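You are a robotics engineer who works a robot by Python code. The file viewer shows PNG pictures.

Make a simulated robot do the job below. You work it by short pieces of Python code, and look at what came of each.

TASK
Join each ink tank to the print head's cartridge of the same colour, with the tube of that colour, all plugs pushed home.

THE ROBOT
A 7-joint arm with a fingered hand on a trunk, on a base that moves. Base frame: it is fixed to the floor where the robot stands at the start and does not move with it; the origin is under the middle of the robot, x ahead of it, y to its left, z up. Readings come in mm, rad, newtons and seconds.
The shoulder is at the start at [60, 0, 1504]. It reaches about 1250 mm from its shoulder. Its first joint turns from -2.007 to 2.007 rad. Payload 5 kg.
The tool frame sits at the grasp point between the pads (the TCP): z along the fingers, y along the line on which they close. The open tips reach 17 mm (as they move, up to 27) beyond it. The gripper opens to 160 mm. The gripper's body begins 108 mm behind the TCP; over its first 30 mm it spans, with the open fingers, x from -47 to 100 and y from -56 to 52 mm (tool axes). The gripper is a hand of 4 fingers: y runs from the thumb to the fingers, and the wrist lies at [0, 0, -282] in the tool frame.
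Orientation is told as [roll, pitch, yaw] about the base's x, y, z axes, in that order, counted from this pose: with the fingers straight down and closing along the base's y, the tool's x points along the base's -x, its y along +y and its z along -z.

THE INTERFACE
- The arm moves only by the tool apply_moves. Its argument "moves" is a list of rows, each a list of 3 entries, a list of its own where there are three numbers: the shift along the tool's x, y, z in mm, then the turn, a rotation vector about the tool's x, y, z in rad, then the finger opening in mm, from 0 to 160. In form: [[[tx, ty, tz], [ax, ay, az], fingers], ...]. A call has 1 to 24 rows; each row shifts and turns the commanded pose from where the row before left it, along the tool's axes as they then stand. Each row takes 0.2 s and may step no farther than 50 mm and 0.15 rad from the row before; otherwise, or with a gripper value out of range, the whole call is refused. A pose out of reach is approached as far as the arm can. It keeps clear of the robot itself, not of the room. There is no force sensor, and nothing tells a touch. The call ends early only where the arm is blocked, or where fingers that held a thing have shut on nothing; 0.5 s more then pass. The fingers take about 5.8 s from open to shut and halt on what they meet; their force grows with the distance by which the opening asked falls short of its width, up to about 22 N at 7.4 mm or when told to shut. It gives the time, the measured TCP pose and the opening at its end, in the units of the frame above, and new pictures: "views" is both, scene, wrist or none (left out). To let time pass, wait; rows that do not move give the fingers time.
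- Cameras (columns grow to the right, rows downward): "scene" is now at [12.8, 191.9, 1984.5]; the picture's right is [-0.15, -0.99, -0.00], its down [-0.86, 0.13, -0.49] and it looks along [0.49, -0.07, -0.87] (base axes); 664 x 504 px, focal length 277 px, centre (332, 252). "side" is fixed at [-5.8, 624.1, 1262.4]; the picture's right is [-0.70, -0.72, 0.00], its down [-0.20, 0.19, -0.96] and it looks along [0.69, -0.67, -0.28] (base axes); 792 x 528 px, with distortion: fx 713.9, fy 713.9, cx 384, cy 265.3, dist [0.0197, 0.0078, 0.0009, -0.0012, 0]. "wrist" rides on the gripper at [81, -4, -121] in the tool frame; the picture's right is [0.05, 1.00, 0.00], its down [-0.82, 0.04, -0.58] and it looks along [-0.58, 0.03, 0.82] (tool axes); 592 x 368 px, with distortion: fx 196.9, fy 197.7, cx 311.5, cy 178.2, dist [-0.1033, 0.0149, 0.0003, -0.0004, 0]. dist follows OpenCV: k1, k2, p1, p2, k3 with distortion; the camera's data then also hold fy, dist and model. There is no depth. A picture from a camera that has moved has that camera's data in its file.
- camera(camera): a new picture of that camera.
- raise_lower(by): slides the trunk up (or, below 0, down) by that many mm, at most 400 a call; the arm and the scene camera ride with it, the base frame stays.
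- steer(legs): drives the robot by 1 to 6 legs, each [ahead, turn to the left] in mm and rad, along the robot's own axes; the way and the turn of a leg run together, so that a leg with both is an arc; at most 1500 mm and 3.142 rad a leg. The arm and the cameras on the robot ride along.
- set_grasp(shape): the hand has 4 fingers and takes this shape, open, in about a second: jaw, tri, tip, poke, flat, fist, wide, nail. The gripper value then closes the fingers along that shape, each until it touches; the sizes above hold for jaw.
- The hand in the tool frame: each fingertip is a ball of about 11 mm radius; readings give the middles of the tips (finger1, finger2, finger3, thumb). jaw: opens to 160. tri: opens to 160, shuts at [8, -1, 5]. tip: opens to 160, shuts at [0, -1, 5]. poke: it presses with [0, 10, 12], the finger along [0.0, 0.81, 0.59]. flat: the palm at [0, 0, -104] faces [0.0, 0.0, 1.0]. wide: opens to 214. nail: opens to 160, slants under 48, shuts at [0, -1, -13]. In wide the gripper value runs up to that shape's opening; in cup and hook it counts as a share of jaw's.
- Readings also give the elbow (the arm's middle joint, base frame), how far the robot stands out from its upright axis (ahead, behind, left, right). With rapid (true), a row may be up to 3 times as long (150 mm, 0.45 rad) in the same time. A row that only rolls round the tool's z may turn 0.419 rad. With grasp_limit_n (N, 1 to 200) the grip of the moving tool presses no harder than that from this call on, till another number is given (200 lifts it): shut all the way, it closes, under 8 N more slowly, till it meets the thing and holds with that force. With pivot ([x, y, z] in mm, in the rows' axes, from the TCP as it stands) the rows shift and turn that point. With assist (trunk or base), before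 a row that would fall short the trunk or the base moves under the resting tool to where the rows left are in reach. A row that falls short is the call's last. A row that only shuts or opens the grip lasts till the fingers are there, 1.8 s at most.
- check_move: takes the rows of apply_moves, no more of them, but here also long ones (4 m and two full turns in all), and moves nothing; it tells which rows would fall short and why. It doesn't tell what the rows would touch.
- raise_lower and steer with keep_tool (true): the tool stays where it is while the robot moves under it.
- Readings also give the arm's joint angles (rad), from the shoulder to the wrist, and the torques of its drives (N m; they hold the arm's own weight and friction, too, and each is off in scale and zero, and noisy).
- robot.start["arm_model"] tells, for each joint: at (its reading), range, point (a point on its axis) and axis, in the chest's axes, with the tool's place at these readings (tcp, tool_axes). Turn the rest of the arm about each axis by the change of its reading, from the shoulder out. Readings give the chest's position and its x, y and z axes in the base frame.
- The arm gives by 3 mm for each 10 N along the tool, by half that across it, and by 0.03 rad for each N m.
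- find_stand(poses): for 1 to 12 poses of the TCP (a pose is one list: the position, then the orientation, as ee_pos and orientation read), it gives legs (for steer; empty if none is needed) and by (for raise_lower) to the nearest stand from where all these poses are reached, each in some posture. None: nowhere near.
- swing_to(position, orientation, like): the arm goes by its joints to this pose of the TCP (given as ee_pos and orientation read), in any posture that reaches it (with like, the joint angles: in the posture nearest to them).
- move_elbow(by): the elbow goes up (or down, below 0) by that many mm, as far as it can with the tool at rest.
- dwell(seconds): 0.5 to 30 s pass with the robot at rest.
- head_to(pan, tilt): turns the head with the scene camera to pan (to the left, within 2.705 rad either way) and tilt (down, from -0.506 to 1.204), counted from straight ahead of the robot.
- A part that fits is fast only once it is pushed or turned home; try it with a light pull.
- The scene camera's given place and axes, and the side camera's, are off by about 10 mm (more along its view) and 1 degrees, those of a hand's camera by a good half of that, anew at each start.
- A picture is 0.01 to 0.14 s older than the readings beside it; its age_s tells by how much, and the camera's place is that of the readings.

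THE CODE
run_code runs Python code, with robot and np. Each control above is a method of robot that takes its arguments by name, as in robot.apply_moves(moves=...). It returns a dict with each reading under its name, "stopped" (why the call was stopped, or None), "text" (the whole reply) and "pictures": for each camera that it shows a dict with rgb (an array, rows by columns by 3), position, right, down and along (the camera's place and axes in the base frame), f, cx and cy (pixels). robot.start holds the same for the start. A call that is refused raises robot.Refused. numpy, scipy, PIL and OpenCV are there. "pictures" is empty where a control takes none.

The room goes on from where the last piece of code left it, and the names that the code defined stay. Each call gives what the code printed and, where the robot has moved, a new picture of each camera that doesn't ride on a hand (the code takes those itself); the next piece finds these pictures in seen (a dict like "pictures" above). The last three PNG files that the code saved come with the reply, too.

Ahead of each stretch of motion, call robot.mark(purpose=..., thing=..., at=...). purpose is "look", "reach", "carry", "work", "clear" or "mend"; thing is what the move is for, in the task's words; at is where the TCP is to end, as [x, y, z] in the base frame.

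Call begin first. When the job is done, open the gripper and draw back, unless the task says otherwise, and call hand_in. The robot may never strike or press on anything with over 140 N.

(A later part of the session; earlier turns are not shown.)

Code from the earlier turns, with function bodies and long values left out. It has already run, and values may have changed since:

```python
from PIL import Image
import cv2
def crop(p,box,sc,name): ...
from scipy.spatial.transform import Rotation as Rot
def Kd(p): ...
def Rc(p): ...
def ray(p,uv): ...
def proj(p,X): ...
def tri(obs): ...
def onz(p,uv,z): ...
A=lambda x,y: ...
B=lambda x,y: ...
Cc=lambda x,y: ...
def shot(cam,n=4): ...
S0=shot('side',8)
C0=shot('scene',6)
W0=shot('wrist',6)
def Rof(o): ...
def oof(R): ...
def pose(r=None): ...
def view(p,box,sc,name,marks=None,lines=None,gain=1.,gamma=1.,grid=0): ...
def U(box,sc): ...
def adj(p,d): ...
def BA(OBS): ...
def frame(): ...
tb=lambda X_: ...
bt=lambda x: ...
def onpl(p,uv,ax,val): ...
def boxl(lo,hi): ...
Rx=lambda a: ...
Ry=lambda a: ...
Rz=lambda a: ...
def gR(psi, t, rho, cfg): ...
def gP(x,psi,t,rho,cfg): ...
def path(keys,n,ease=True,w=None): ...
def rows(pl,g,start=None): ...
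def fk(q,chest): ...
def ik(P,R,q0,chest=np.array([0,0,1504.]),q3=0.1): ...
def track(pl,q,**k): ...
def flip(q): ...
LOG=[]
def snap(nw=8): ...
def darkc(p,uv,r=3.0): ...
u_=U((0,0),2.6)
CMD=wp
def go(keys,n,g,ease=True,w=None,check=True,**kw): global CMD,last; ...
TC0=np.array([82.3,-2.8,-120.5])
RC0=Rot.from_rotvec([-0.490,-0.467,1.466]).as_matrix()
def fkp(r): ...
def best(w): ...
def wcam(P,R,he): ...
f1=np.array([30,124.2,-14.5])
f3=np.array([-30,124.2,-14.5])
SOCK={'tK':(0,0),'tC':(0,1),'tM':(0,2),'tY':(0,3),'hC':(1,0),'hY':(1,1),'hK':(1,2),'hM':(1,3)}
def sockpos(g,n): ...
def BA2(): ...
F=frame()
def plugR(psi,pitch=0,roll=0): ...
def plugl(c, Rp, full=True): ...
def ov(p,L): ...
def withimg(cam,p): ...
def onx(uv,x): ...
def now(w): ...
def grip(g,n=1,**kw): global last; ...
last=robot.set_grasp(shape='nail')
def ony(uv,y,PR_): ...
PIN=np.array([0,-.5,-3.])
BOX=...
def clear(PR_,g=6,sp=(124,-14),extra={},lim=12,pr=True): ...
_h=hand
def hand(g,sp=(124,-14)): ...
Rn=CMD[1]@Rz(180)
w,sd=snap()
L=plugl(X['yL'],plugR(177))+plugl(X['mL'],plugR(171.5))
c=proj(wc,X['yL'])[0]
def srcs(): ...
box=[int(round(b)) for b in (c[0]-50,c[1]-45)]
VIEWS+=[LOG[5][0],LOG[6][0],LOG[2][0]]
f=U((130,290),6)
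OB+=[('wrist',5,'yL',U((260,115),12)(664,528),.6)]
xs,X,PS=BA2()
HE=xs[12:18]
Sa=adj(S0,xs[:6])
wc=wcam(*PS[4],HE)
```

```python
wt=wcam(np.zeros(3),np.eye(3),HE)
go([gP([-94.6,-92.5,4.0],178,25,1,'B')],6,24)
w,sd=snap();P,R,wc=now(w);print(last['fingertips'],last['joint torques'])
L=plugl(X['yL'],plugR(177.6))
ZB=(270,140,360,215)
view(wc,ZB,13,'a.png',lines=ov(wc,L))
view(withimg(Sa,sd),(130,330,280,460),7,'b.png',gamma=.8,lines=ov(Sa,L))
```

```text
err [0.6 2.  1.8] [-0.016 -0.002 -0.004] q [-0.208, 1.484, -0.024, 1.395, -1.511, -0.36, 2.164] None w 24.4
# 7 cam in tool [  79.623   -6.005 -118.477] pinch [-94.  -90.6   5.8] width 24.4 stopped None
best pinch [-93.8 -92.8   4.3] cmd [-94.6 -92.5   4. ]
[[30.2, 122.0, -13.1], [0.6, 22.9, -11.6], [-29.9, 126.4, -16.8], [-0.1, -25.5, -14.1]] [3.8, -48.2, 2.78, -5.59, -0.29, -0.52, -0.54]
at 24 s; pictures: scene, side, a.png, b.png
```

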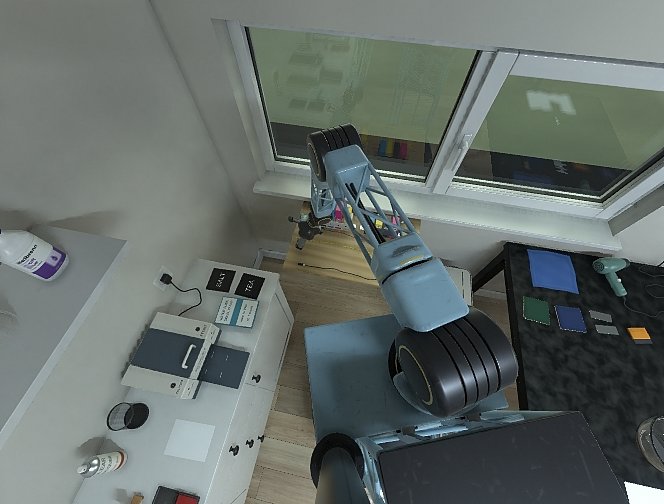

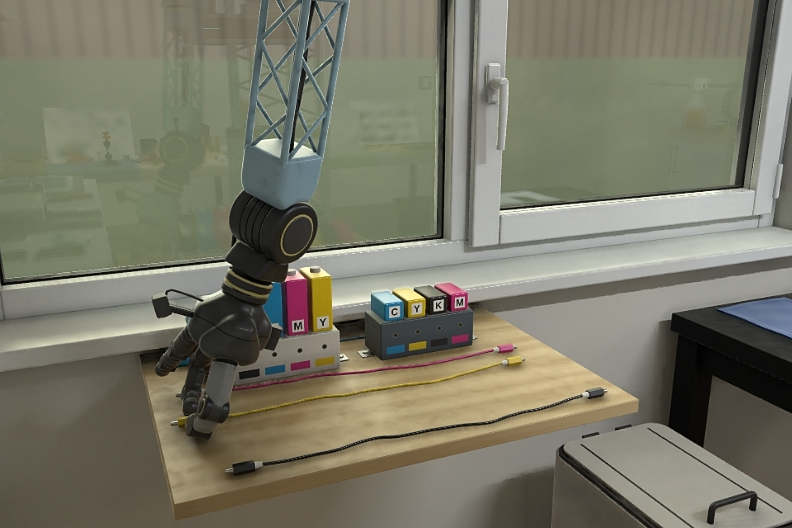

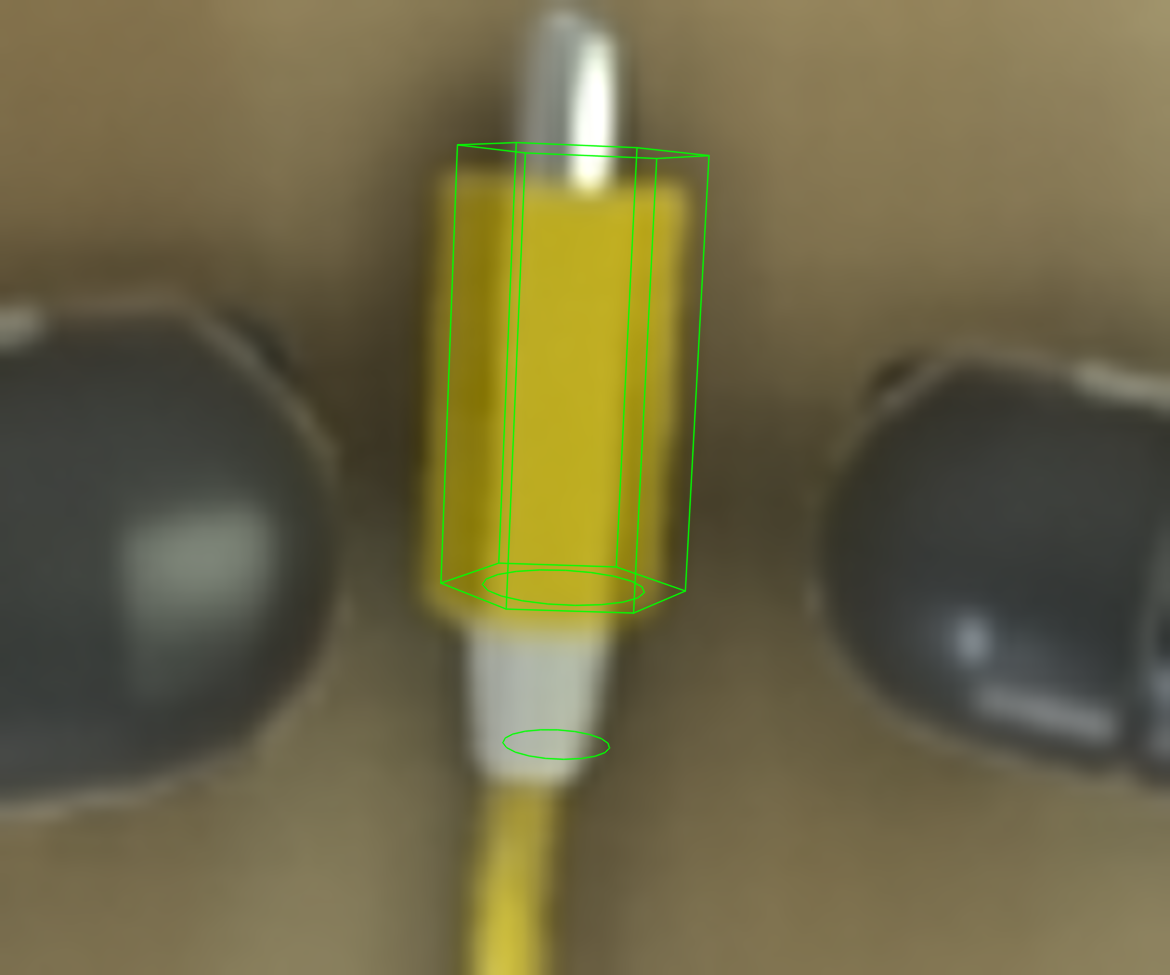

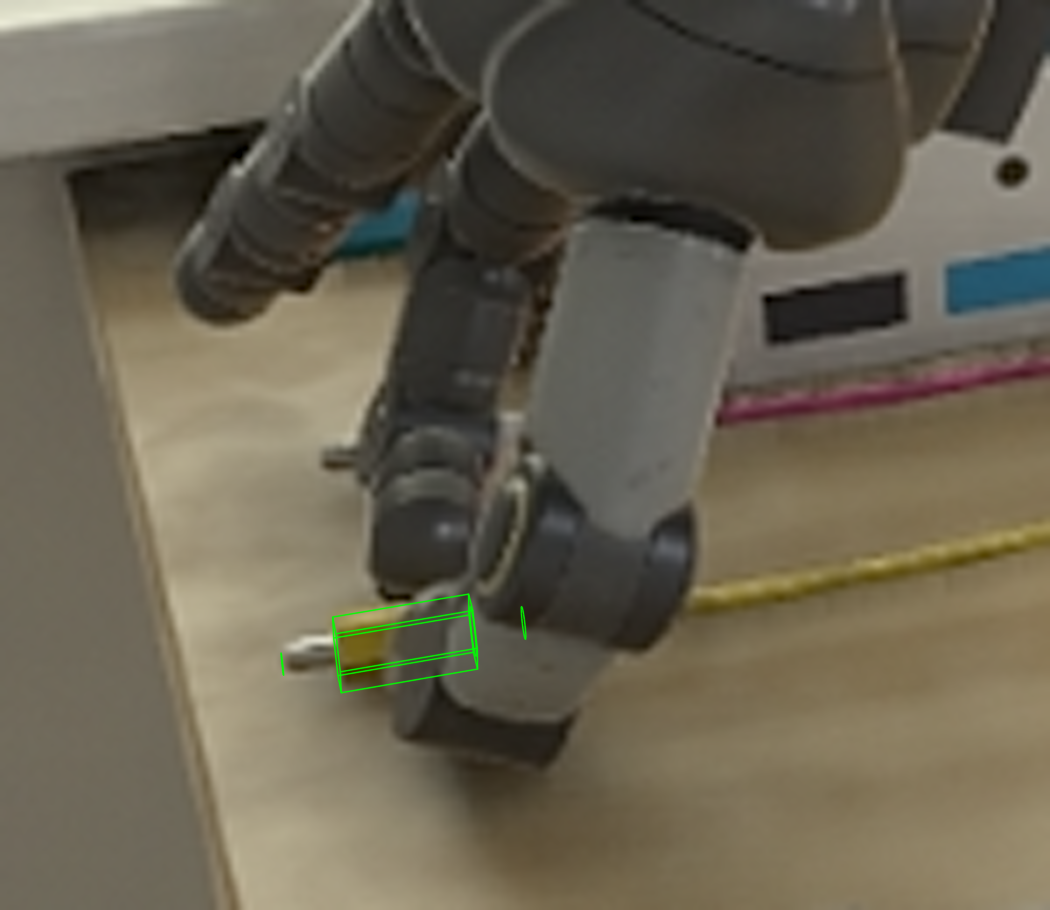

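```python
go([gP([-95.2,-93.5,2.3],178,25,1,'B')],1,24)
print(last['joint torques'])
grip(0,grasp_limit_n=8)
w,sd=snap();P,R,wc=now(w);print(last['fingertips'],last['joint torques'])
ZB=(270,130,360,210)
view(wc,ZB,13,'a.png',lines=ov(wc,L))
view(withimg(Sa,sd),(130,330,280,460),7,'b.png',gamma=.8,lines=ov(Sa,L))
```

```text
err [0.6 2.8 1.3] [-0.012 -0.003 -0.006] q [-0.209, 1.485, -0.026, 1.393, -1.513, -0.36, 2.168] None w 24.8
[2.28, -44.44, 3.36, -4.9, -0.44, -0.73, -0.22]
w 5.8 None [[30.5, 113.0, -4.6], [0.3, 10.6, -11.6], [-29.8, 126.0, -15.8], [0.8, -18.3, -13.8]] [2.47, -45.31, 4.2, -3.28, -0.7, -1.12, -0.29]
# 8 cam in tool [  81.137   -5.761 -121.021] pinch [-94.4 -90.2   4.1] width 5.8 stopped None
best pinch [-94.  -92.    4.1] cmd [-95.2 -93.5   2.3]
[[30.5, 113.0, -4.6], [0.3, 10.6, -11.6], [-29.8, 126.0, -15.8], [0.8, -18.3, -13.8]] [2.47, -45.31, 4.2, -3.28, -0.7, -1.12, -0.29]
at 27 s; pictures: scene, side, a.png, b.png
```

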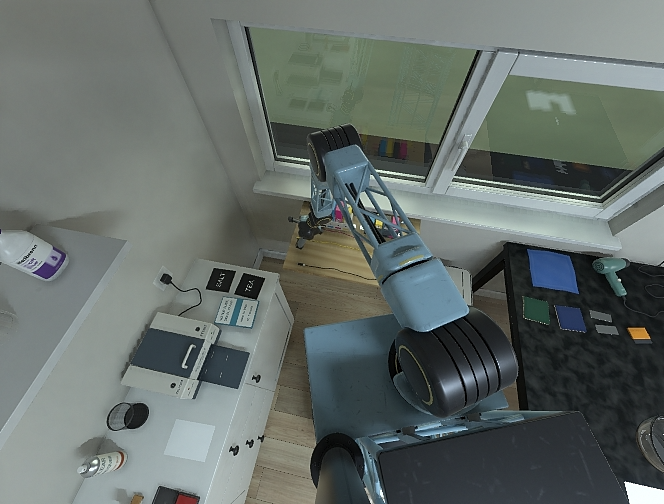

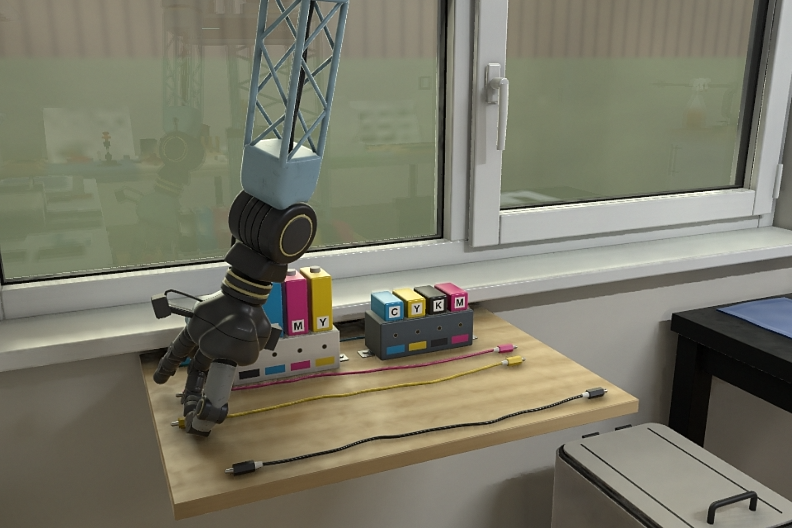

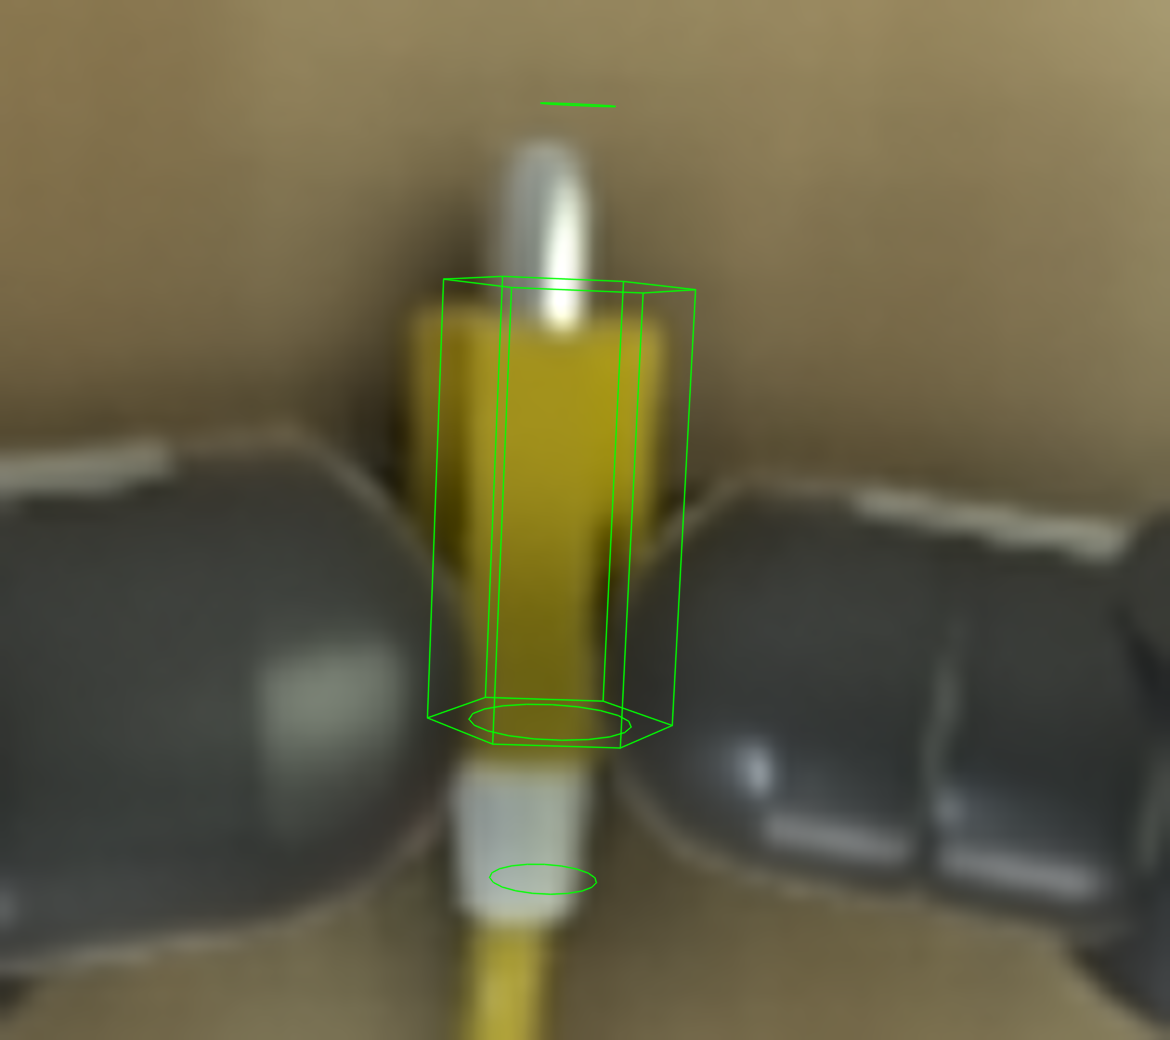

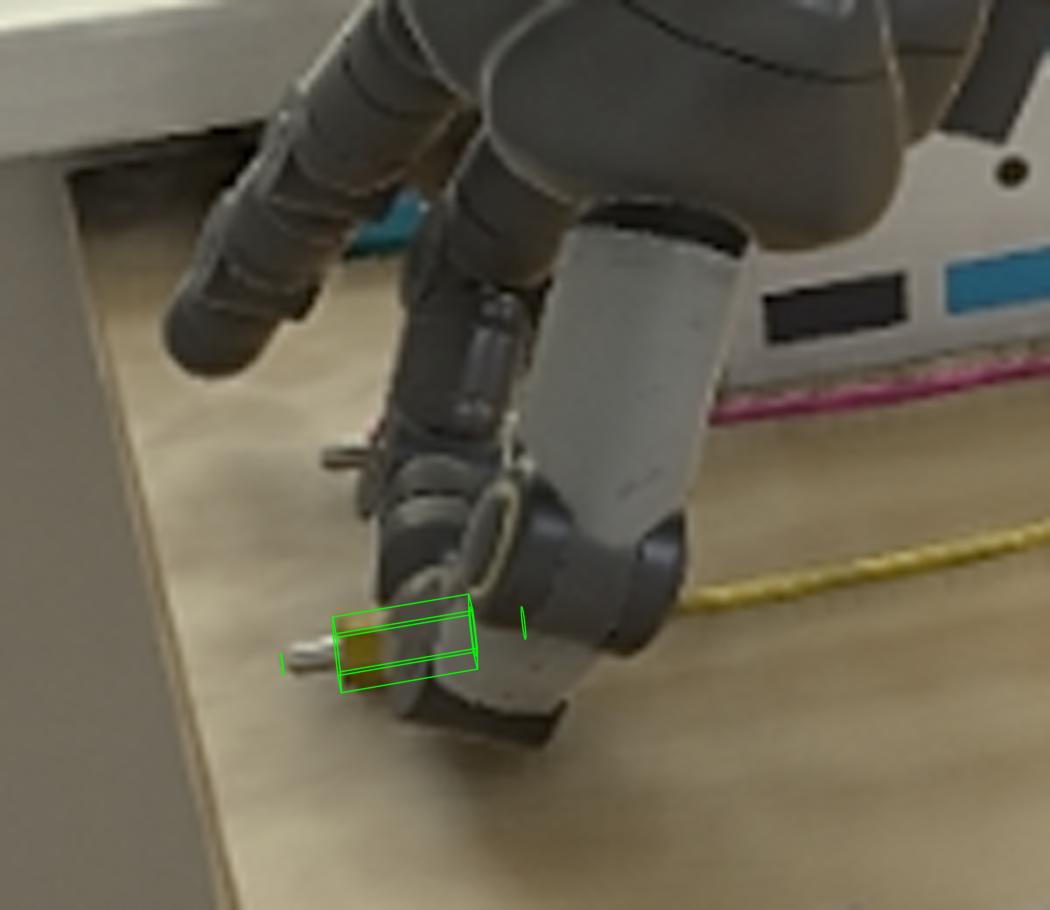

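```python
robot.mark(purpose='carry',thing='yellow tube, left plug',at=bt([114,-32,43]).tolist())
go([gP([-93,-93.5,28],178,25,1,'B')],4,0)
w,sd=snap();P,R,wc=now(w);print(last['fingertips'],last['joint torques'])
view(wc,ZB,13,'a.png')
view(withimg(Sa,sd),(130,330,280,460),7,'b.png',gamma=.8,lines=ov(Sa,L))
```

```text
err [0.2 0.  1.4] [-0.002  0.001  0.001] q [-0.208, 1.436, -0.031, 1.44, -1.534, -0.377, 2.19] None w 5.0
# 9 cam in tool [  79.709   -5.277 -118.528] pinch [-92.8 -93.5  29.4] width 5.0 stopped None
best pinch [-92.6 -94.4  28.4] cmd [-93.  -93.5  28. ]
[[30.5, 113.0, -4.6], [0.3, 10.6, -11.6], [-29.8, 108.5, -1.4], [0.0, -16.5, -14.2]] [2.44, -50.52, 2.65, -5.58, -0.59, -0.91, -0.46]
at 28 s; pictures: scene, side, a.png, b.png
```

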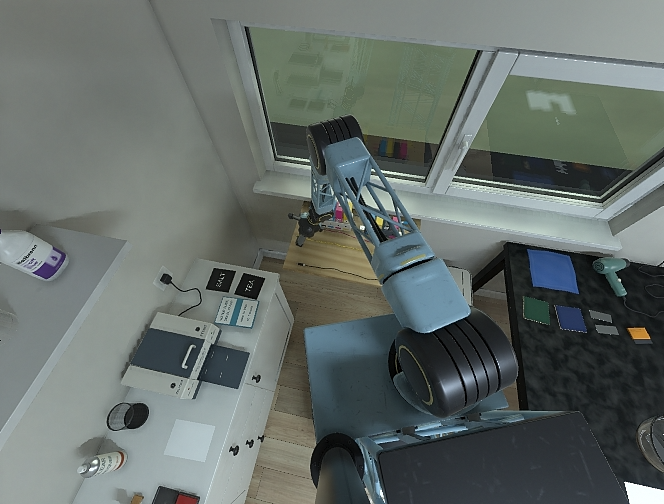

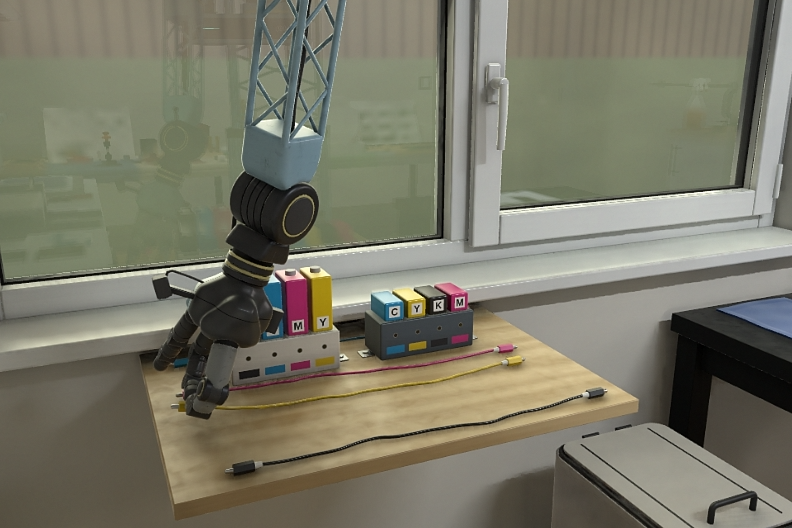

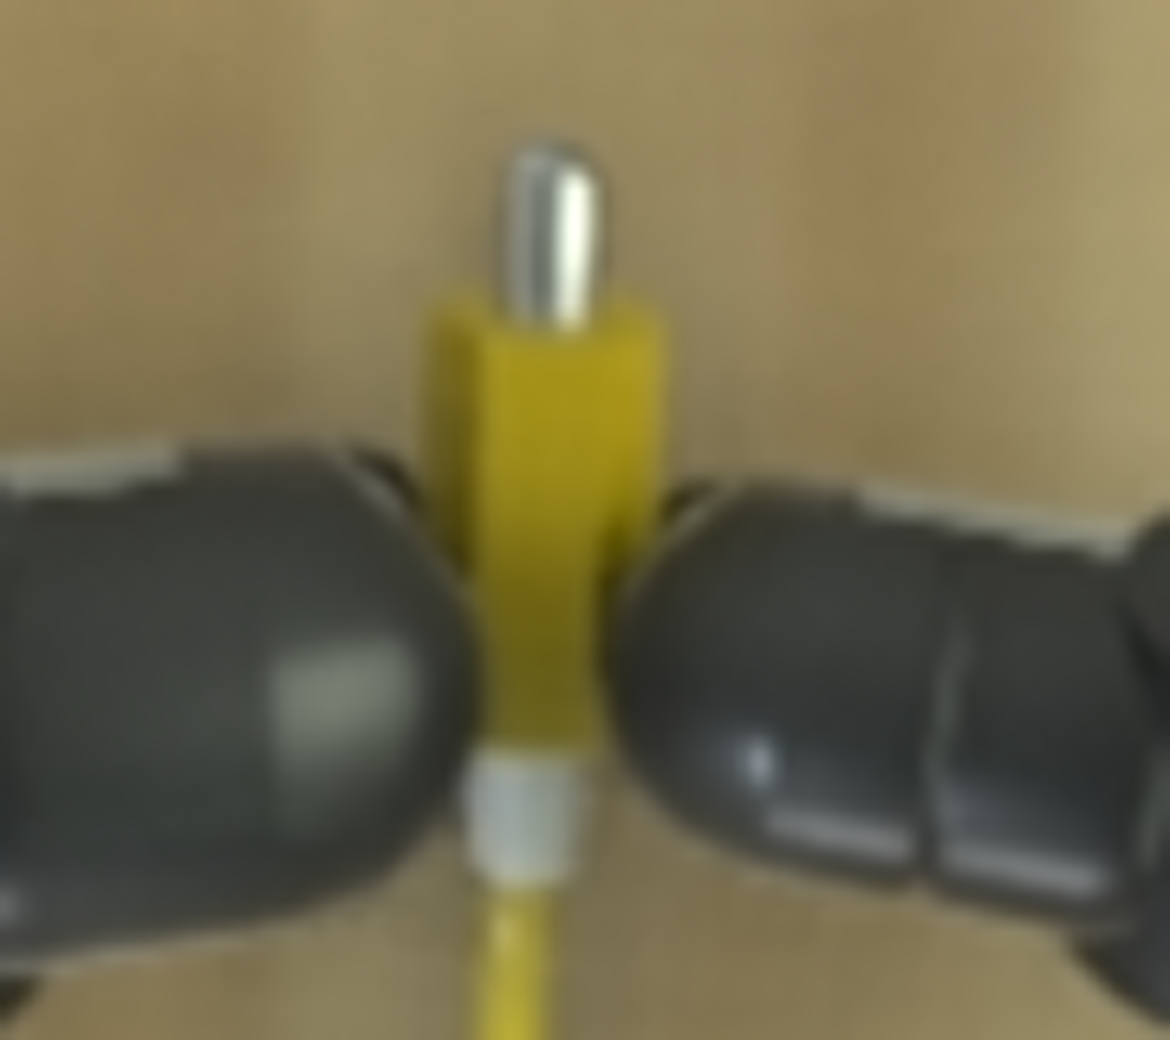

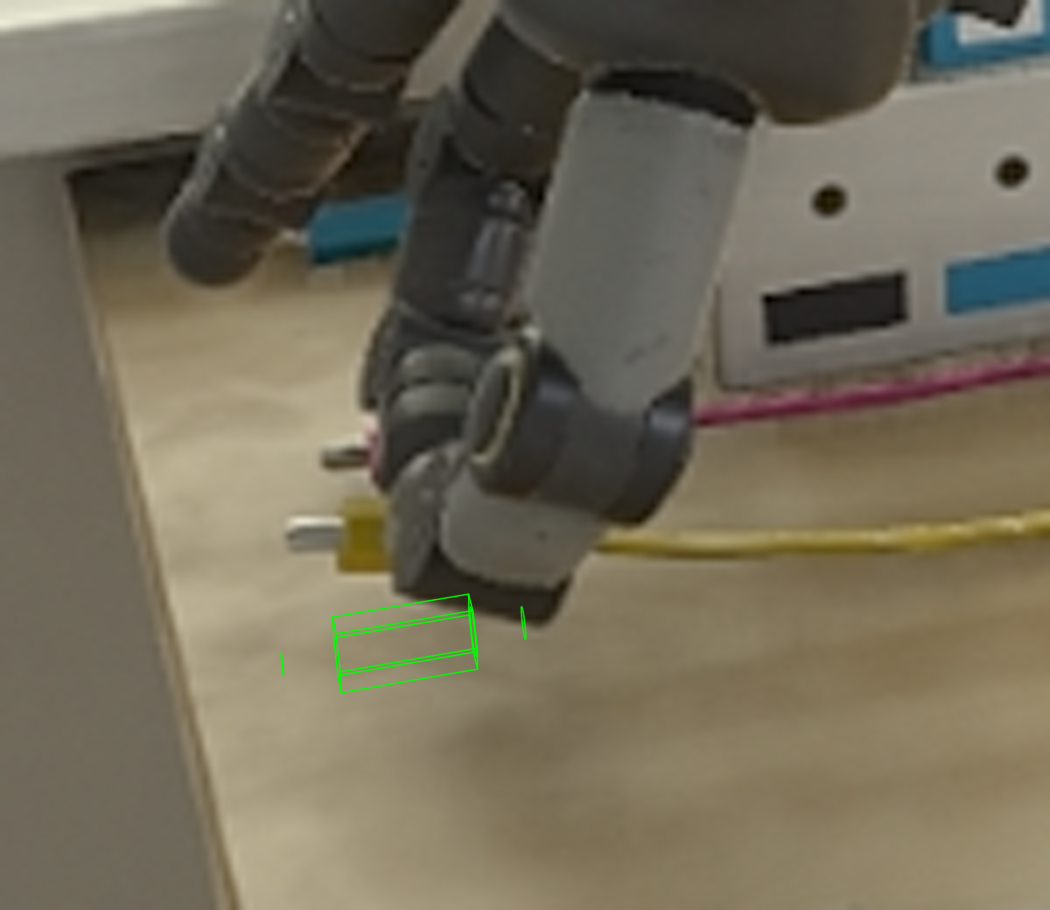

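```python
DIM=dict(PL=9.5,BL=24.,CL=9.,PR=6.8,pr=2.7,c0=3.9,c1=3.0)
def plugfaces(d):
    ring=lambda a,r,n:np.c_[np.full(n,a),r*np.cos(np.arange(n)*2*np.pi/n),r*np.sin(np.arange(n)*2*np.pi/n)]
    b=d['BL']/2
    def tube(r0,r1,l0,grp):
        n=len(r0);return [(l0+i//grp,np.array([r0[i],r0[(i+1)%n],r1[(i+1)%n],r1[i]])) for i in range(n)]
    pin=tube(ring(b,d['pr'],12),ring(b+d['PL']-1.6,d['pr'],12),0,1)+tube(ring(b+d['PL']-1.6,d['pr'],12),ring(b+d['PL'],d['pr']-1.1,12),12,3)+[(16,ring(b+d['PL'],d['pr']-1.1,12))]
    body=tube(ring(-b,d['PR'],6),ring(b,d['PR'],6),17,1)+[(23,ring(b,d['PR'],6)),(24,ring(-b,d['PR'],6)[::-1])]
    cone=tube(ring(-b-d['CL'],d['c1'],12),ring(-b,d['c0'],12),25,2)+[(31,ring(-b-d['CL'],d['c1'],12)[::-1])]
    tb_=tube(ring(-b-d['CL']-7,2.0,12),ring(-b-d['CL'],2.0,12),32,12)+[(32,ring(-b-d['CL']-7,2.0,12)[::-1])]
    return [pin,body,cone,tb_]
NL=33
def render(cam,c,Rp,box,d,blur,SS=12):
    H,W=box[3]-box[1],box[2]-box[0];lab=np.zeros((H*SS,W*SS),np.uint8)
    e=Rp.T@(cam['position']-c);parts=plugfaces(d);b=d['BL']/2
    order=[3,2,1,0] if e[0]>b else [0,1,2,3] if e[0]<-b-d['CL'] else [0,3,1,2] if e[0]<-b else [0,3,2,1]
    fs=[(l,v) for i in order for l,v in parts[i] if np.cross(v[1]-v[0],v[2]-v[1])@(e-v[0])>0]
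    uv=proj(cam,c+np.vstack([v for l,v in fs])@Rp.T);k=0
    for l,v in fs:
        q=((uv[k:k+len(v)]-box[:2]+.5)*SS-.5)*16;k+=len(v);cv2.fillConvexPoly(lab,np.round(q).astype(np.int32),l+1,cv2.LINE_8,4)
    yy,xx=np.mgrid[:H*SS,:W*SS];idx=((yy//SS)*W+xx//SS)*(NL+1)+lab
    M=np.bincount(idx.ravel(),minlength=H*W*(NL+1)).reshape(H,W,NL+1).astype(np.float32)/SS**2
    return cv2.GaussianBlur(M,(7,7),blur)
def handmask(cam,box,P,R,r,c,margin):
    g=r['gripper_width'];ft=np.array(r['fingertips']);nm,S=hand(g,ft[[0,2],1:].mean(0));S=S.copy()
    off=(ft[1,1]+ft[3,1]+2.8)/2
    for i,n_ in enumerate(nm):
        if n_ in('f2','th'): S[i,1]+=off
    yy,xx=np.mgrid[box[1]:box[3],box[0]:box[2]];K,dd=Kd(cam)
    n=cv2.undistortPoints(np.c_[xx.ravel(),yy.ravel()].astype(float)[:,None],K,dd)[:,0];v=np.c_[n,np.ones(len(n))]@Rc(cam).T;v/=np.linalg.norm(v,axis=1)[:,None]
    C=P+S[:,:3]@R.T-cam['position'];t=v@C.T;d2=(C**2).sum(1)-t**2
    return (d2<(S[:,3]+margin)**2).any(1).reshape(xx.shape)
def fitplug(cams,c,Rp,hnd=None,dims=(),prior=(3,3,3,.2,.3,.2),show='a.png',it=10,fixm=None,pr=True):
    d0=dict(DIM);V=[]
    for j,cam in enumerate(cams):
        uv=proj(cam,c+np.array([[x,y,z] for x in(-23,23) for y in(-7,7) for z in(-7,7)])@Rp.T)
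        box=np.r_[np.floor(uv.min(0))-3,np.ceil(uv.max(0))+4].astype(int);side=cam['f']>500
        img=cam['rgbf'][box[1]:box[3],box[0]:box[2]]
        hm=handmask(cam,box,*hnd,c,3. if side else 1.3) if hnd else np.zeros(img.shape[:2],bool)
        if fixm and fixm[j]: hm=fixm[j](*np.mgrid[box[1]:box[3],box[0]:box[2]][::-1],hm)
        V.append([cam,box,img,hm,.5 if side else .62,None])
    def un(x):
        d=dict(d0)
        for i,k in enumerate(dims): d[k]+=x[6+i]
        return c+Rp@x[:3],Rp@Rot.from_rotvec(x[3:6]).as_matrix(),d
    def setmask(x):
        for v in V:
            M=render(v[0],*un(x)[:2],v[1],un(x)[2],v[4]);v[5]=(cv2.dilate((M[...,1:NL].sum(2)>.5).astype(np.uint8),np.ones((5,5),np.uint8))>0)&~v[3]
    def res(x):
        out=[];cc,RR,d=un(x)
        for cam,box,img,hm,bl,m in V:
            if m.sum()<12: continue
            M=render(cam,cc,RR,box,d,bl)[m];yy,xx=np.nonzero(m);xx=(xx-xx.mean())/15;yy=(yy-yy.mean())/15
            bg=M[:,0];bd=M[:,18:26].sum(1)
            Am=np.c_[M*.35,bg*3,M[:,1:18].sum(1)*3,bd*3,M[:,26:33].sum(1)*3,M[:,33]*3,bg*xx,bg*yy,bg*xx*yy,bg*xx**2,bg*yy**2,bd*xx*.5,bd*yy*.5]
            y=img[m];co=np.linalg.solve(Am.T@Am+.01*np.eye(Am.shape[1]),Am.T@y);r=(Am@co-y)
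            r=r-.5*r.mean(1,keepdims=True)
            out.append((r/np.sqrt(np.sqrt(1+(r/6)**2))).ravel()/(6 if cam['f']>500 else 8))
        return np.concatenate(out+[x[:6]/prior,x[6:]/1.])
    x=np.zeros(6+len(dims));st=np.r_[[.15]*3,.03,.012,.012,[.12]*len(dims)]
    for i in range(it):
        if i<it-3:setmask(x)
        r=res(x);J=np.array([(res(x+np.eye(len(x))[k]*st[k])-res(x-np.eye(len(x))[k]*st[k]))/(2*st[k]) for k in range(len(x))]).T
        dx=-np.linalg.solve(J.T@J,J.T@r);al=[0,.5,1,2,3.5];cs=[(res(x+a*dx)**2).sum() for a in al];x=x+al[int(np.argmin(cs))]*dx
    cc,RR,d=un(x)
    if pr:print('cost',round(min(cs),1),len(r),'px',[int(v[5].sum()) for v in V],'dx',x,'sd',np.sqrt(np.diag(np.linalg.inv(J.T@J))))
    if show:
        ims=[]
        for cam,box,img,hm,bl,m in V:
            sc=int(min(760/(box[3]-box[1]+6),760/(box[2]-box[0]+6)));a=view(cam,box+[-3,-3,3,3],sc,None,lines=ov(cam,plugl(cc,RR)),gamma=.8);z=np.zeros((760,760,3),np.uint8);z[:a.shape[0],:a.shape[1]]=a;ims.append(z)
        Image.fromarray(np.hstack(ims)).save(show)
    return cc,RR,d
def desc(c,Rp,P=None,R=None):
    a=Rp[:,0]@F;tip=c+Rp[:,0]*(DIM['BL']/2+DIM['PL'])
    print('plug',tb(c).round(2),'tip',tb(tip).round(2),'psi %.1f pitch %.1f roll %.1f'%(np.degrees(np.arctan2(a[1],a[0])),np.degrees(np.arcsin(a[2])),np.degrees(np.arcsin(Rp[2,1]))))
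    if P is not None:
        a=R.T@Rp[:,0];print('  in tool',(R.T@(c-P)).round(2),'tip',(R.T@(tip-P)).round(2),'tilt %.1f yaw %.1f'%(np.degrees(np.arcsin(a[2])),np.degrees(np.arcsin(a[1]))))
import time
w7,s7=LOG[7];P7,R7=best(w7);t0=time.time()
c7,Rp7,d=fitplug([withimg(wcam(P7,R7,HE),w7)],bt([-96.8,-93.8,7]),plugR(177.6),(P7,R7,w7['r']),dims=tuple(DIM),prior=(3,3,.2,.2,.3,.2));desc(c7,Rp7,P7,R7);print(d,time.time()-t0)
for k,ps in(('kL',178.5),('yL',177),('mL',171.5),('kR',0),('yR',0)):
    cc,RR,d=fitplug([Sa],X[k],plugR(ps),None,dims=tuple(DIM),prior=(3,3,.1,.02,.005,.2),show=None,it=6,pr=False);desc(cc,RR);print({k:round(v,2) for k,v in d.items()})
```

```text
cost 526.0 3283 px [1090] dx [ 0.18   0.125  0.046  0.013 -0.035 -0.018 -0.47  -0.718  0.551 -0.352 -0.181  0.441 -0.144] sd [0.048 0.026 0.181 0.007 0.009 0.002 0.087 0.063 0.112 0.03  0.067 0.073 0.069]
plug [-96.99 -93.92   7.05] tip [-118.43  -92.63    7.81] psi 176.6 pitch 2.0 roll 0.8
  in tool [ 4.03 -1.67 -4.18] tip [23.83 -1.16  4.18] tilt 22.9 yaw 1.4
{'PL': np.float64(9.03020545099729), 'BL': np.float64(23.282170349668878), 'CL': np.float64(9.551124295599667), 'PR': np.float64(6.448480488066532), 'pr': np.float64(2.519168558338136), 'c0': np.float64(4.340547651321696), 'c1': np.float64(2.8558903918488285)} 2.9798243045806885
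plug [ -56.47 -228.88    7.08] tip [ -77.93 -227.57    7.02] psi 176.5 pitch -0.2 roll 0.5
{'PL': np.float64(8.61), 'BL': np.float64(23.44), 'CL': np.float64(9.7), 'PR': np.float64(6.77), 'pr': np.float64(3.36), 'c0': np.float64(4.8), 'c1': np.float64(1.48)}
plug [-98.95 -93.41   7.05] tip [-120.45  -93.56    7.22] psi -179.6 pitch 0.4 roll 2.1
{'PL': np.float64(9.14), 'BL': np.float64(23.66), 'CL': np.float64(9.87), 'PR': np.float64(6.87), 'pr': np.float64(3.26), 'c0': np.float64(4.61), 'c1': np.float64(2.31)}
plug [-81.6  -11.29   7.1 ] tip [-102.94   -8.71    6.99] psi 173.1 pitch -0.3 roll 1.5
{'PL': np.float64(9.47), 'BL': np.float64(23.83), 'CL': np.float64(9.06), 'PR': np.float64(6.94), 'pr': np.float64(2.48), 'c0': np.float64(5.06), 'c1': np.float64(2.64)}
plug [ 428.62 -233.16    7.  ] tip [ 450.12 -233.44    7.  ] psi -0.7 pitch 0.0 roll 0.0
{'PL': np.float64(9.62), 'BL': np.float64(23.43), 'CL': np.float64(9.27), 'PR': np.float64(6.44), 'pr': np.float64(2.49), 'c0': np.float64(4.15), 'c1': np.float64(2.85)}
plug [386.61 -94.38   7.13] tip [408.11 -94.19   7.06] psi 0.5 pitch -0.2 roll 0.1
{'PL': np.float64(8.77), 'BL': np.float64(23.95), 'CL': np.float64(9.81), 'PR': np.float64(6.66), 'pr': np.float64(3.03), 'c0': np.float64(4.74), 'c1': np.float64(2.99)}
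at 28 s; pictures: a.png
```

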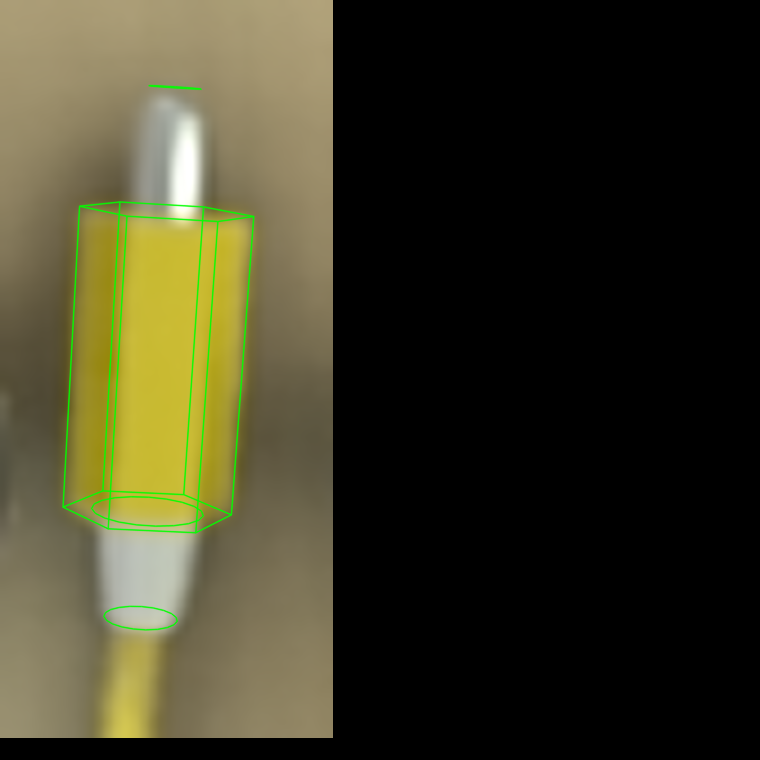

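```python
DIM=dict(PL=9.2,BL=23.6,CL=9.6,PR=6.55,pr=2.55,c0=4.4,c1=2.9);PL,BL,CL,PR=9.2,23.6,9.6,6.55
c7,Rp7,d=fitplug([withimg(wcam(P7,R7,HE),w7)],c7,Rp7,(P7,R7,w7['r']),show=None);desc(c7,Rp7,P7,R7)
w8=LOG[8][0];P8,R8=best(w8)
c8,Rp8,d=fitplug([withimg(wcam(P8,R8,HE),w8)],c7,Rp7,(P8,R8,w8['r']),show=None);desc(c8,Rp8,P8,R8)
c9,Rp9,d=fitplug([wc],P+R@[3.5,-1.5,-1.5],plugR(178,9),(P,R,last),show='b.png');desc(c9,Rp9,P,R)
c9,Rp9,d=fitplug([wc,withimg(Sa,sd)],c9,Rp9,(P,R,last));desc(c9,Rp9,P,R)
```

```text
cost 526.1 3276 px [1090] dx [-0.329 -0.133 -1.787  0.001  0.001 -0.   ] sd [0.046 0.023 0.168 0.007 0.006 0.002]
plug [-96.71 -93.82   5.25] tip [-117.66  -92.56    5.97] psi 176.6 pitch 2.0 roll 0.9
  in tool [ 3.02 -1.63 -2.66] tip [22.36 -1.12  5.53] tilt 22.9 yaw 1.4
cost 487.8 2376 px [790] dx [-0.389  0.409  0.011 -0.025 -0.009  0.019] sd [0.053 0.03  0.189 0.01  0.007 0.002]
plug [-96.35 -94.26   5.25] tip [-117.31  -93.4     6.17] psi 177.7 pitch 2.5 roll -0.6
  in tool [ 2.57 -2.79 -3.15] tip [22.   -2.67  4.82] tilt 22.3 yaw 0.3
cost 373.0 2151 px [715] dx [-0.541  0.903  0.647  0.005 -0.062 -0.001] sd [0.104 0.042 0.279 0.011 0.007 0.003]
plug [-95.88 -96.23  29.03] tip [-116.36  -95.49   33.59] psi 177.9 pitch 12.5 roll 0.3
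  in tool [ 3.17 -2.39 -2.29] tip [23.66 -2.31  2.28] tilt 12.6 yaw 0.2
cost 554.4 2676 px [728, 162] dx [ 0.35   0.035  0.569 -0.007  0.018 -0.001] sd [0.039 0.038 0.07  0.01  0.004 0.003]
plug [-96.09 -96.26  29.67] tip [-116.66  -95.49   33.86] psi 177.9 pitch 11.5 roll -0.0
  in tool [ 3.63 -2.41 -2.77] tip [24.04 -2.32  2.17] tilt 13.6 yaw 0.2
at 28 s; pictures: b.png, a.png
```

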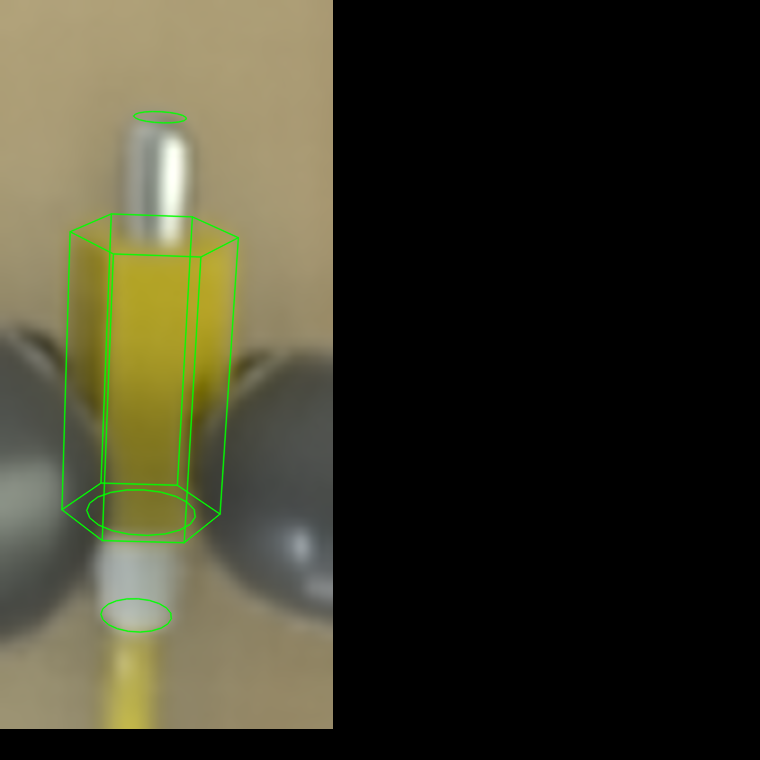

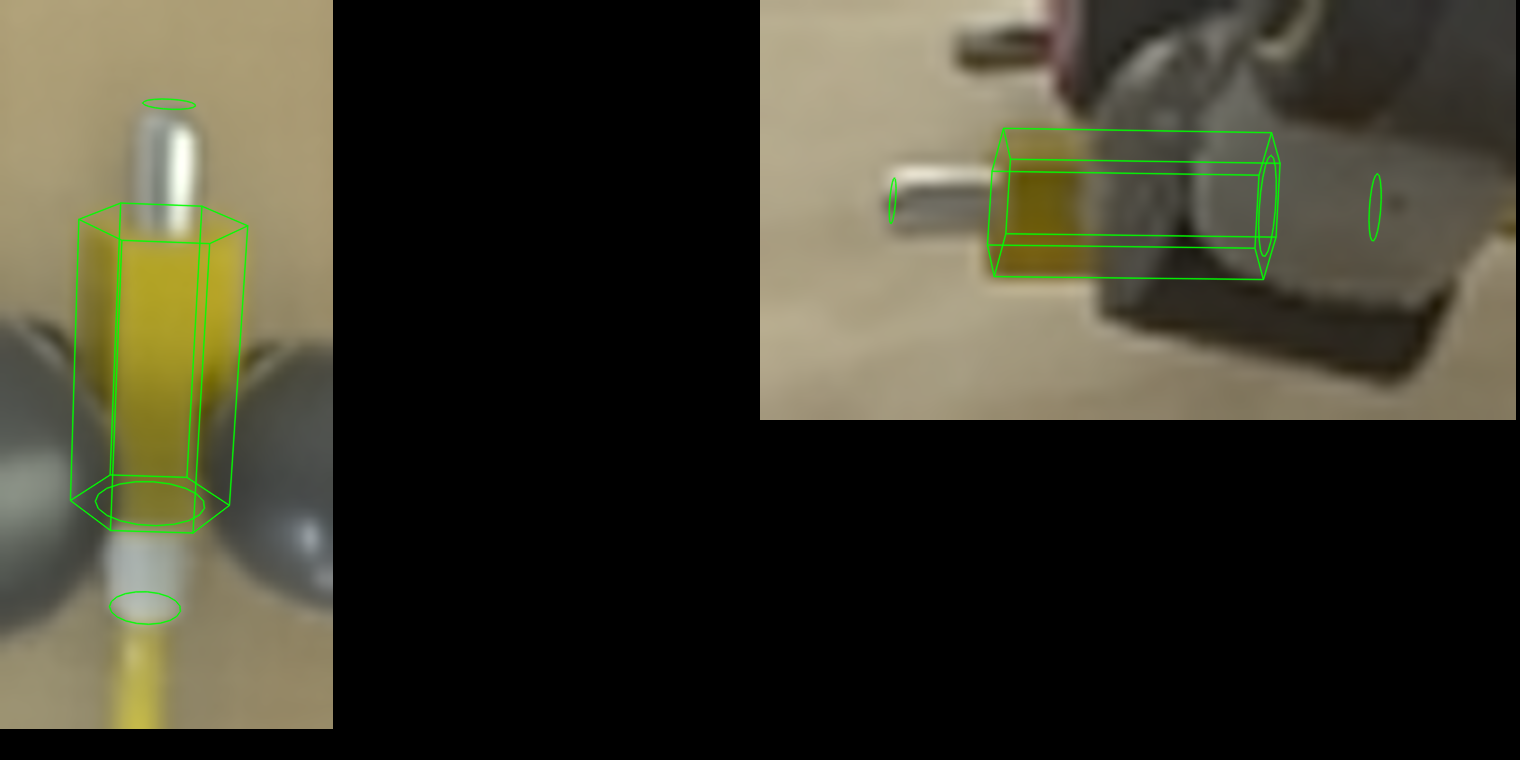

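```python
def tipP(x,tipt,t,rho,cfg,psi=90):
    R=gR(psi,t,rho,cfg);return bt(x)-R@np.array(tipt),R
TIP=np.array([23.7,-2.3,2.7])
for sp in((113,-4.6),(124,-14)):
  for t,tp in((14,TIP),(22,[22.3,-2.3,5.3]),(5,[24.6,-2.3,-.5])):
    for rho in(24,27,30,33):
        print(sp,t,rho,end=' ');clear(tipP([114.5,9,40],tp,t,rho,'B'),5,sp,lim=6)
```

```text
(113, -4.6) 14 24 {'th-tankbase': 5.0, 'f1-tanks': -3.6, 'body-tanks': 1.1, 'f1-carts': -10.2}
(113, -4.6) 14 27 {'th-tankbase': 5.0, 'f1-tanks': -4.4, 'body-tanks': 1.1, 'cam-caps': 2.7, 'f1-carts': -4.9}
(113, -4.6) 14 30 {'th-tankbase': 5.0, 'f1-tanks': -5.2, 'body-tanks': 1.1, 'cam-tanks': 4.6, 'cam-caps': -1.4, 'f1-carts': 0.8}
(113, -4.6) 14 33 {'th-tankbase': 5.0, 'f1-tanks': -6.6, 'body-tanks': 1.1, 'cam-tanks': 0.1, 'cam-caps': -5.9}
(113, -4.6) 22 24 {'th-tankbase': 5.8, 'f1-carts': -7.1}
(113, -4.6) 22 27 {'th-tankbase': 5.8, 'f1-tanks': 5.7, 'f1-carts': -1.6}
(113, -4.6) 22 30 {'th-tankbase': 5.8, 'f1-tanks': 3.9, 'f1-carts': 4.2}
(113, -4.6) 22 33 {'th-tankbase': 5.8, 'f1-tanks': 2.8, 'cam-tanks': 4.6}
(113, -4.6) 5 24 {'f2-tankbase': 5.5, 'th-tankbase': 3.2, 'f1-tanks': -16.2, 'body-tanks': -17.8, 'cam-tanks': 3.9, 'f1-carts': -13.9}
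(113, -4.6) 5 27 {'f2-tankbase': 5.5, 'th-tankbase': 3.2, 'f1-tanks': -16.2, 'body-tanks': -17.8, 'cam-tanks': 0.3, 'cam-caps': 4.2, 'f1-carts': -8.6}
(113, -4.6) 5 30 {'f2-tankbase': 5.5, 'th-tankbase': 3.2, 'f1-tanks': -16.6, 'body-tanks': -17.8, 'cam-tanks': -3.6, 'cam-caps': 3.3, 'f1-carts': -3.2}
(113, -4.6) 5 33 {'f2-tankbase': 5.5, 'th-tankbase': 3.2, 'f1-tanks': -17.1, 'body-tanks': -17.8, 'cam-tanks': -7.9, 'wrist-tanks': 5.4, 'cam-caps': 3.3, 'f1-carts': 2.7}
(124, -14) 14 24 {'th-tankbase': 5.0, 'f1-tanks': -2.6, 'body-tanks': 1.1, 'f1-carts': 2.6}
(124, -14) 14 27 {'th-tankbase': 5.0, 'f1-tanks': -3.2, 'body-tanks': 1.1, 'cam-caps': 2.7}
(124, -14) 14 30 {'th-tankbase': 5.0, 'f1-tanks': -4.5, 'body-tanks': 1.1, 'cam-tanks': 4.6, 'cam-caps': -1.4}
(124, -14) 14 33 {'th-tankbase': 5.0, 'f1-tanks': -5.4, 'body-tanks': 1.1, 'cam-tanks': 0.1, 'cam-caps': -5.9}
(124, -14) 22 24 {'th-tankbase': 5.8, 'f1-carts': 5.4}
(124, -14) 22 27 {'th-tankbase': 5.8}
(124, -14) 22 30 {'th-tankbase': 5.8, 'f1-tanks': 5.9}
(124, -14) 22 33 {'th-tankbase': 5.8, 'f1-tanks': 4.4, 'cam-tanks': 4.6}
(124, -14) 5 24 {'f2-tankbase': 5.5, 'th-tankbase': 3.2, 'f1-tanks': -16.0, 'body-tanks': -17.8, 'cam-tanks': 3.9, 'f1-carts': -0.9}
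(124, -14) 5 27 {'f2-tankbase': 5.5, 'th-tankbase': 3.2, 'f1-tanks': -16.0, 'body-tanks': -17.8, 'cam-tanks': 0.3, 'cam-caps': 4.2, 'f1-carts': 4.7}
(124, -14) 5 30 {'f2-tankbase': 5.5, 'th-tankbase': 3.2, 'f1-tanks': -16.4, 'body-tanks': -17.8, 'cam-tanks': -3.6, 'cam-caps': 3.3}
(124, -14) 5 33 {'f2-tankbase': 5.5, 'th-tankbase': 3.2, 'f1-tanks': -16.8, 'body-tanks': -17.8, 'cam-tanks': -7.9, 'wrist-tanks': 5.4, 'cam-caps': 3.3}
at 28 s; pictures: none, as the robot has not moved
```

```python
def pclear(keys,n,g,sp=(113,-4.6),extra={},lim=12,w=None):
    m={}
    for i,p in enumerate(path([CMD]+keys,n,w=w)):
        for k,v in clear(p,g,sp,extra,lim,False).items():
            if v<m.get(k,(99,))[0]: m[k]=(v,i)
    print(m)
keys=[tipP([-95,-135,60],TIP,22,8,'B',160),tipP([10,-105,65],TIP,18,22,'B',115),tipP([114.5,-24,41],TIP,15,29,'B')]
pclear(keys,20,5)
print(robot.check_move(moves=rows(path([CMD]+keys,20),0,CMD))['text'])
```

```text
{'f3-tankbase': (6.7, 1), 'f3-tab1': (10.8, 0), 'cam-tanks': (7.6, 19)}
every row is in reach
fingertips at the last pose, as now bent (base frame): [[722.0, -81.0, 918.0], [725.0, 13.0, 869.0], [667.0, -65.0, 901.0], [733.0, 37.0, 857.0]]
at 28 s; pictures: scene, side
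```

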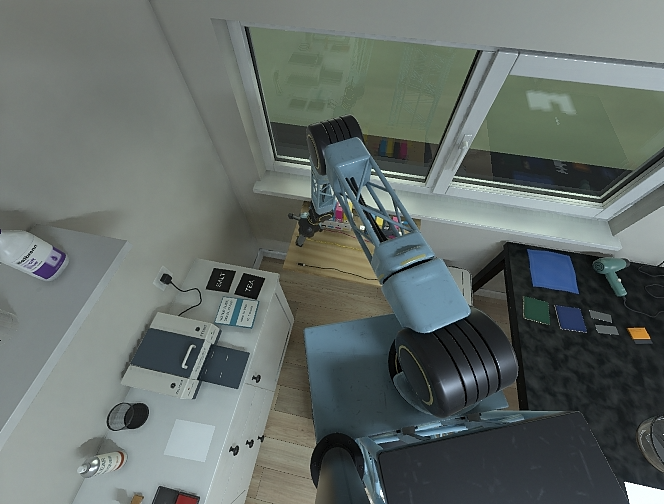

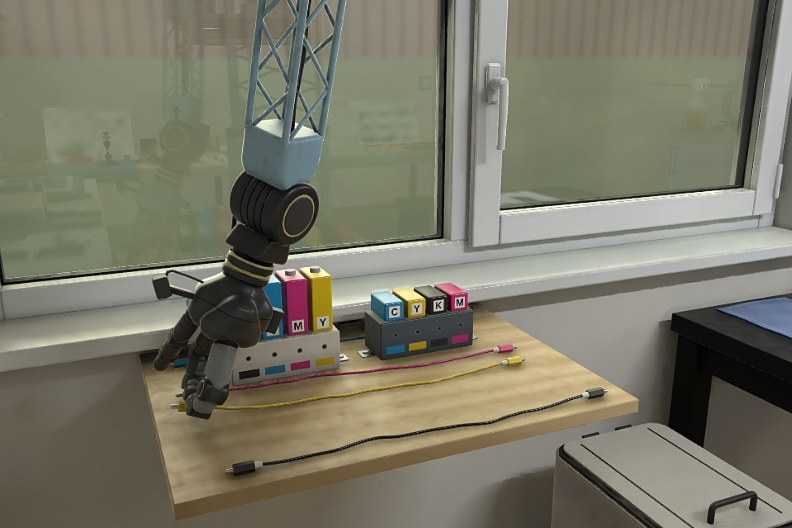

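```python
keys=[tipP([-100,-138,60],TIP,22,8,'B',162),tipP([10,-115,65],TIP,18,22,'B',115),tipP([114.5,-60,43],TIP,16,29,'B')]
pclear(keys,20,5)
go(keys,20,0)
w,sd=snap();P,R,wc=now(w);print(last['fingertips'],last['joint torques'])
SK=[X[k] for k in SOCK]
view(wc,(0,0,592,368),2.6,'b.png',proj(wc,SK))
view(withimg(Sa,sd),(200,280,420,450),6,'c.png',gamma=.8)
P9,R9=best(LOG[9][0])
c,Rp,d=fitplug([wc],P+R@R9.T@(c9-P9),R@R9.T@Rp9,(P,R,last));desc(c,Rp,P,R)
```

```text
{'f3-tankbase': (8.6, 1), 'f3-tab1': (11.7, 0)}
err [-0.6  0.2 -1.3] [ 0.003  0.003 -0.002] q [-0.74, 1.56, -0.59, 1.52, 0.25, 0.365, 2.26] None w 2.3
# 10 cam in tool [  78.992   -3.425 -121.216] pinch [116.  -84.1  41.7] width 2.3 stopped None
best pinch [115.5 -85.6  41.6] cmd [116.6 -84.4  43. ]
[[29.5, 97.2, 3.8], [-0.4, 10.4, -11.7], [-30.0, 96.6, 4.2], [-0.2, -16.6, -12.7]] [2.11, -47.17, -9.04, -2.06, -1.13, -0.14, -0.44]
cost 343.4 1815 px [603] dx [-0.319  0.227 -4.031 -0.066 -0.089 -0.005] sd [0.138 0.038 0.416 0.01  0.008 0.003]
plug [115.12 -82.2   37.66] tip [113.86 -61.39  40.15] psi 93.5 pitch 6.8 roll -31.5
  in tool [ 2.38 -2.71  1.07] tip [23.14 -2.55  4.18] tilt 8.5 yaw 0.4
at 33 s; pictures: scene, side, b.png, c.png, a.png
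```

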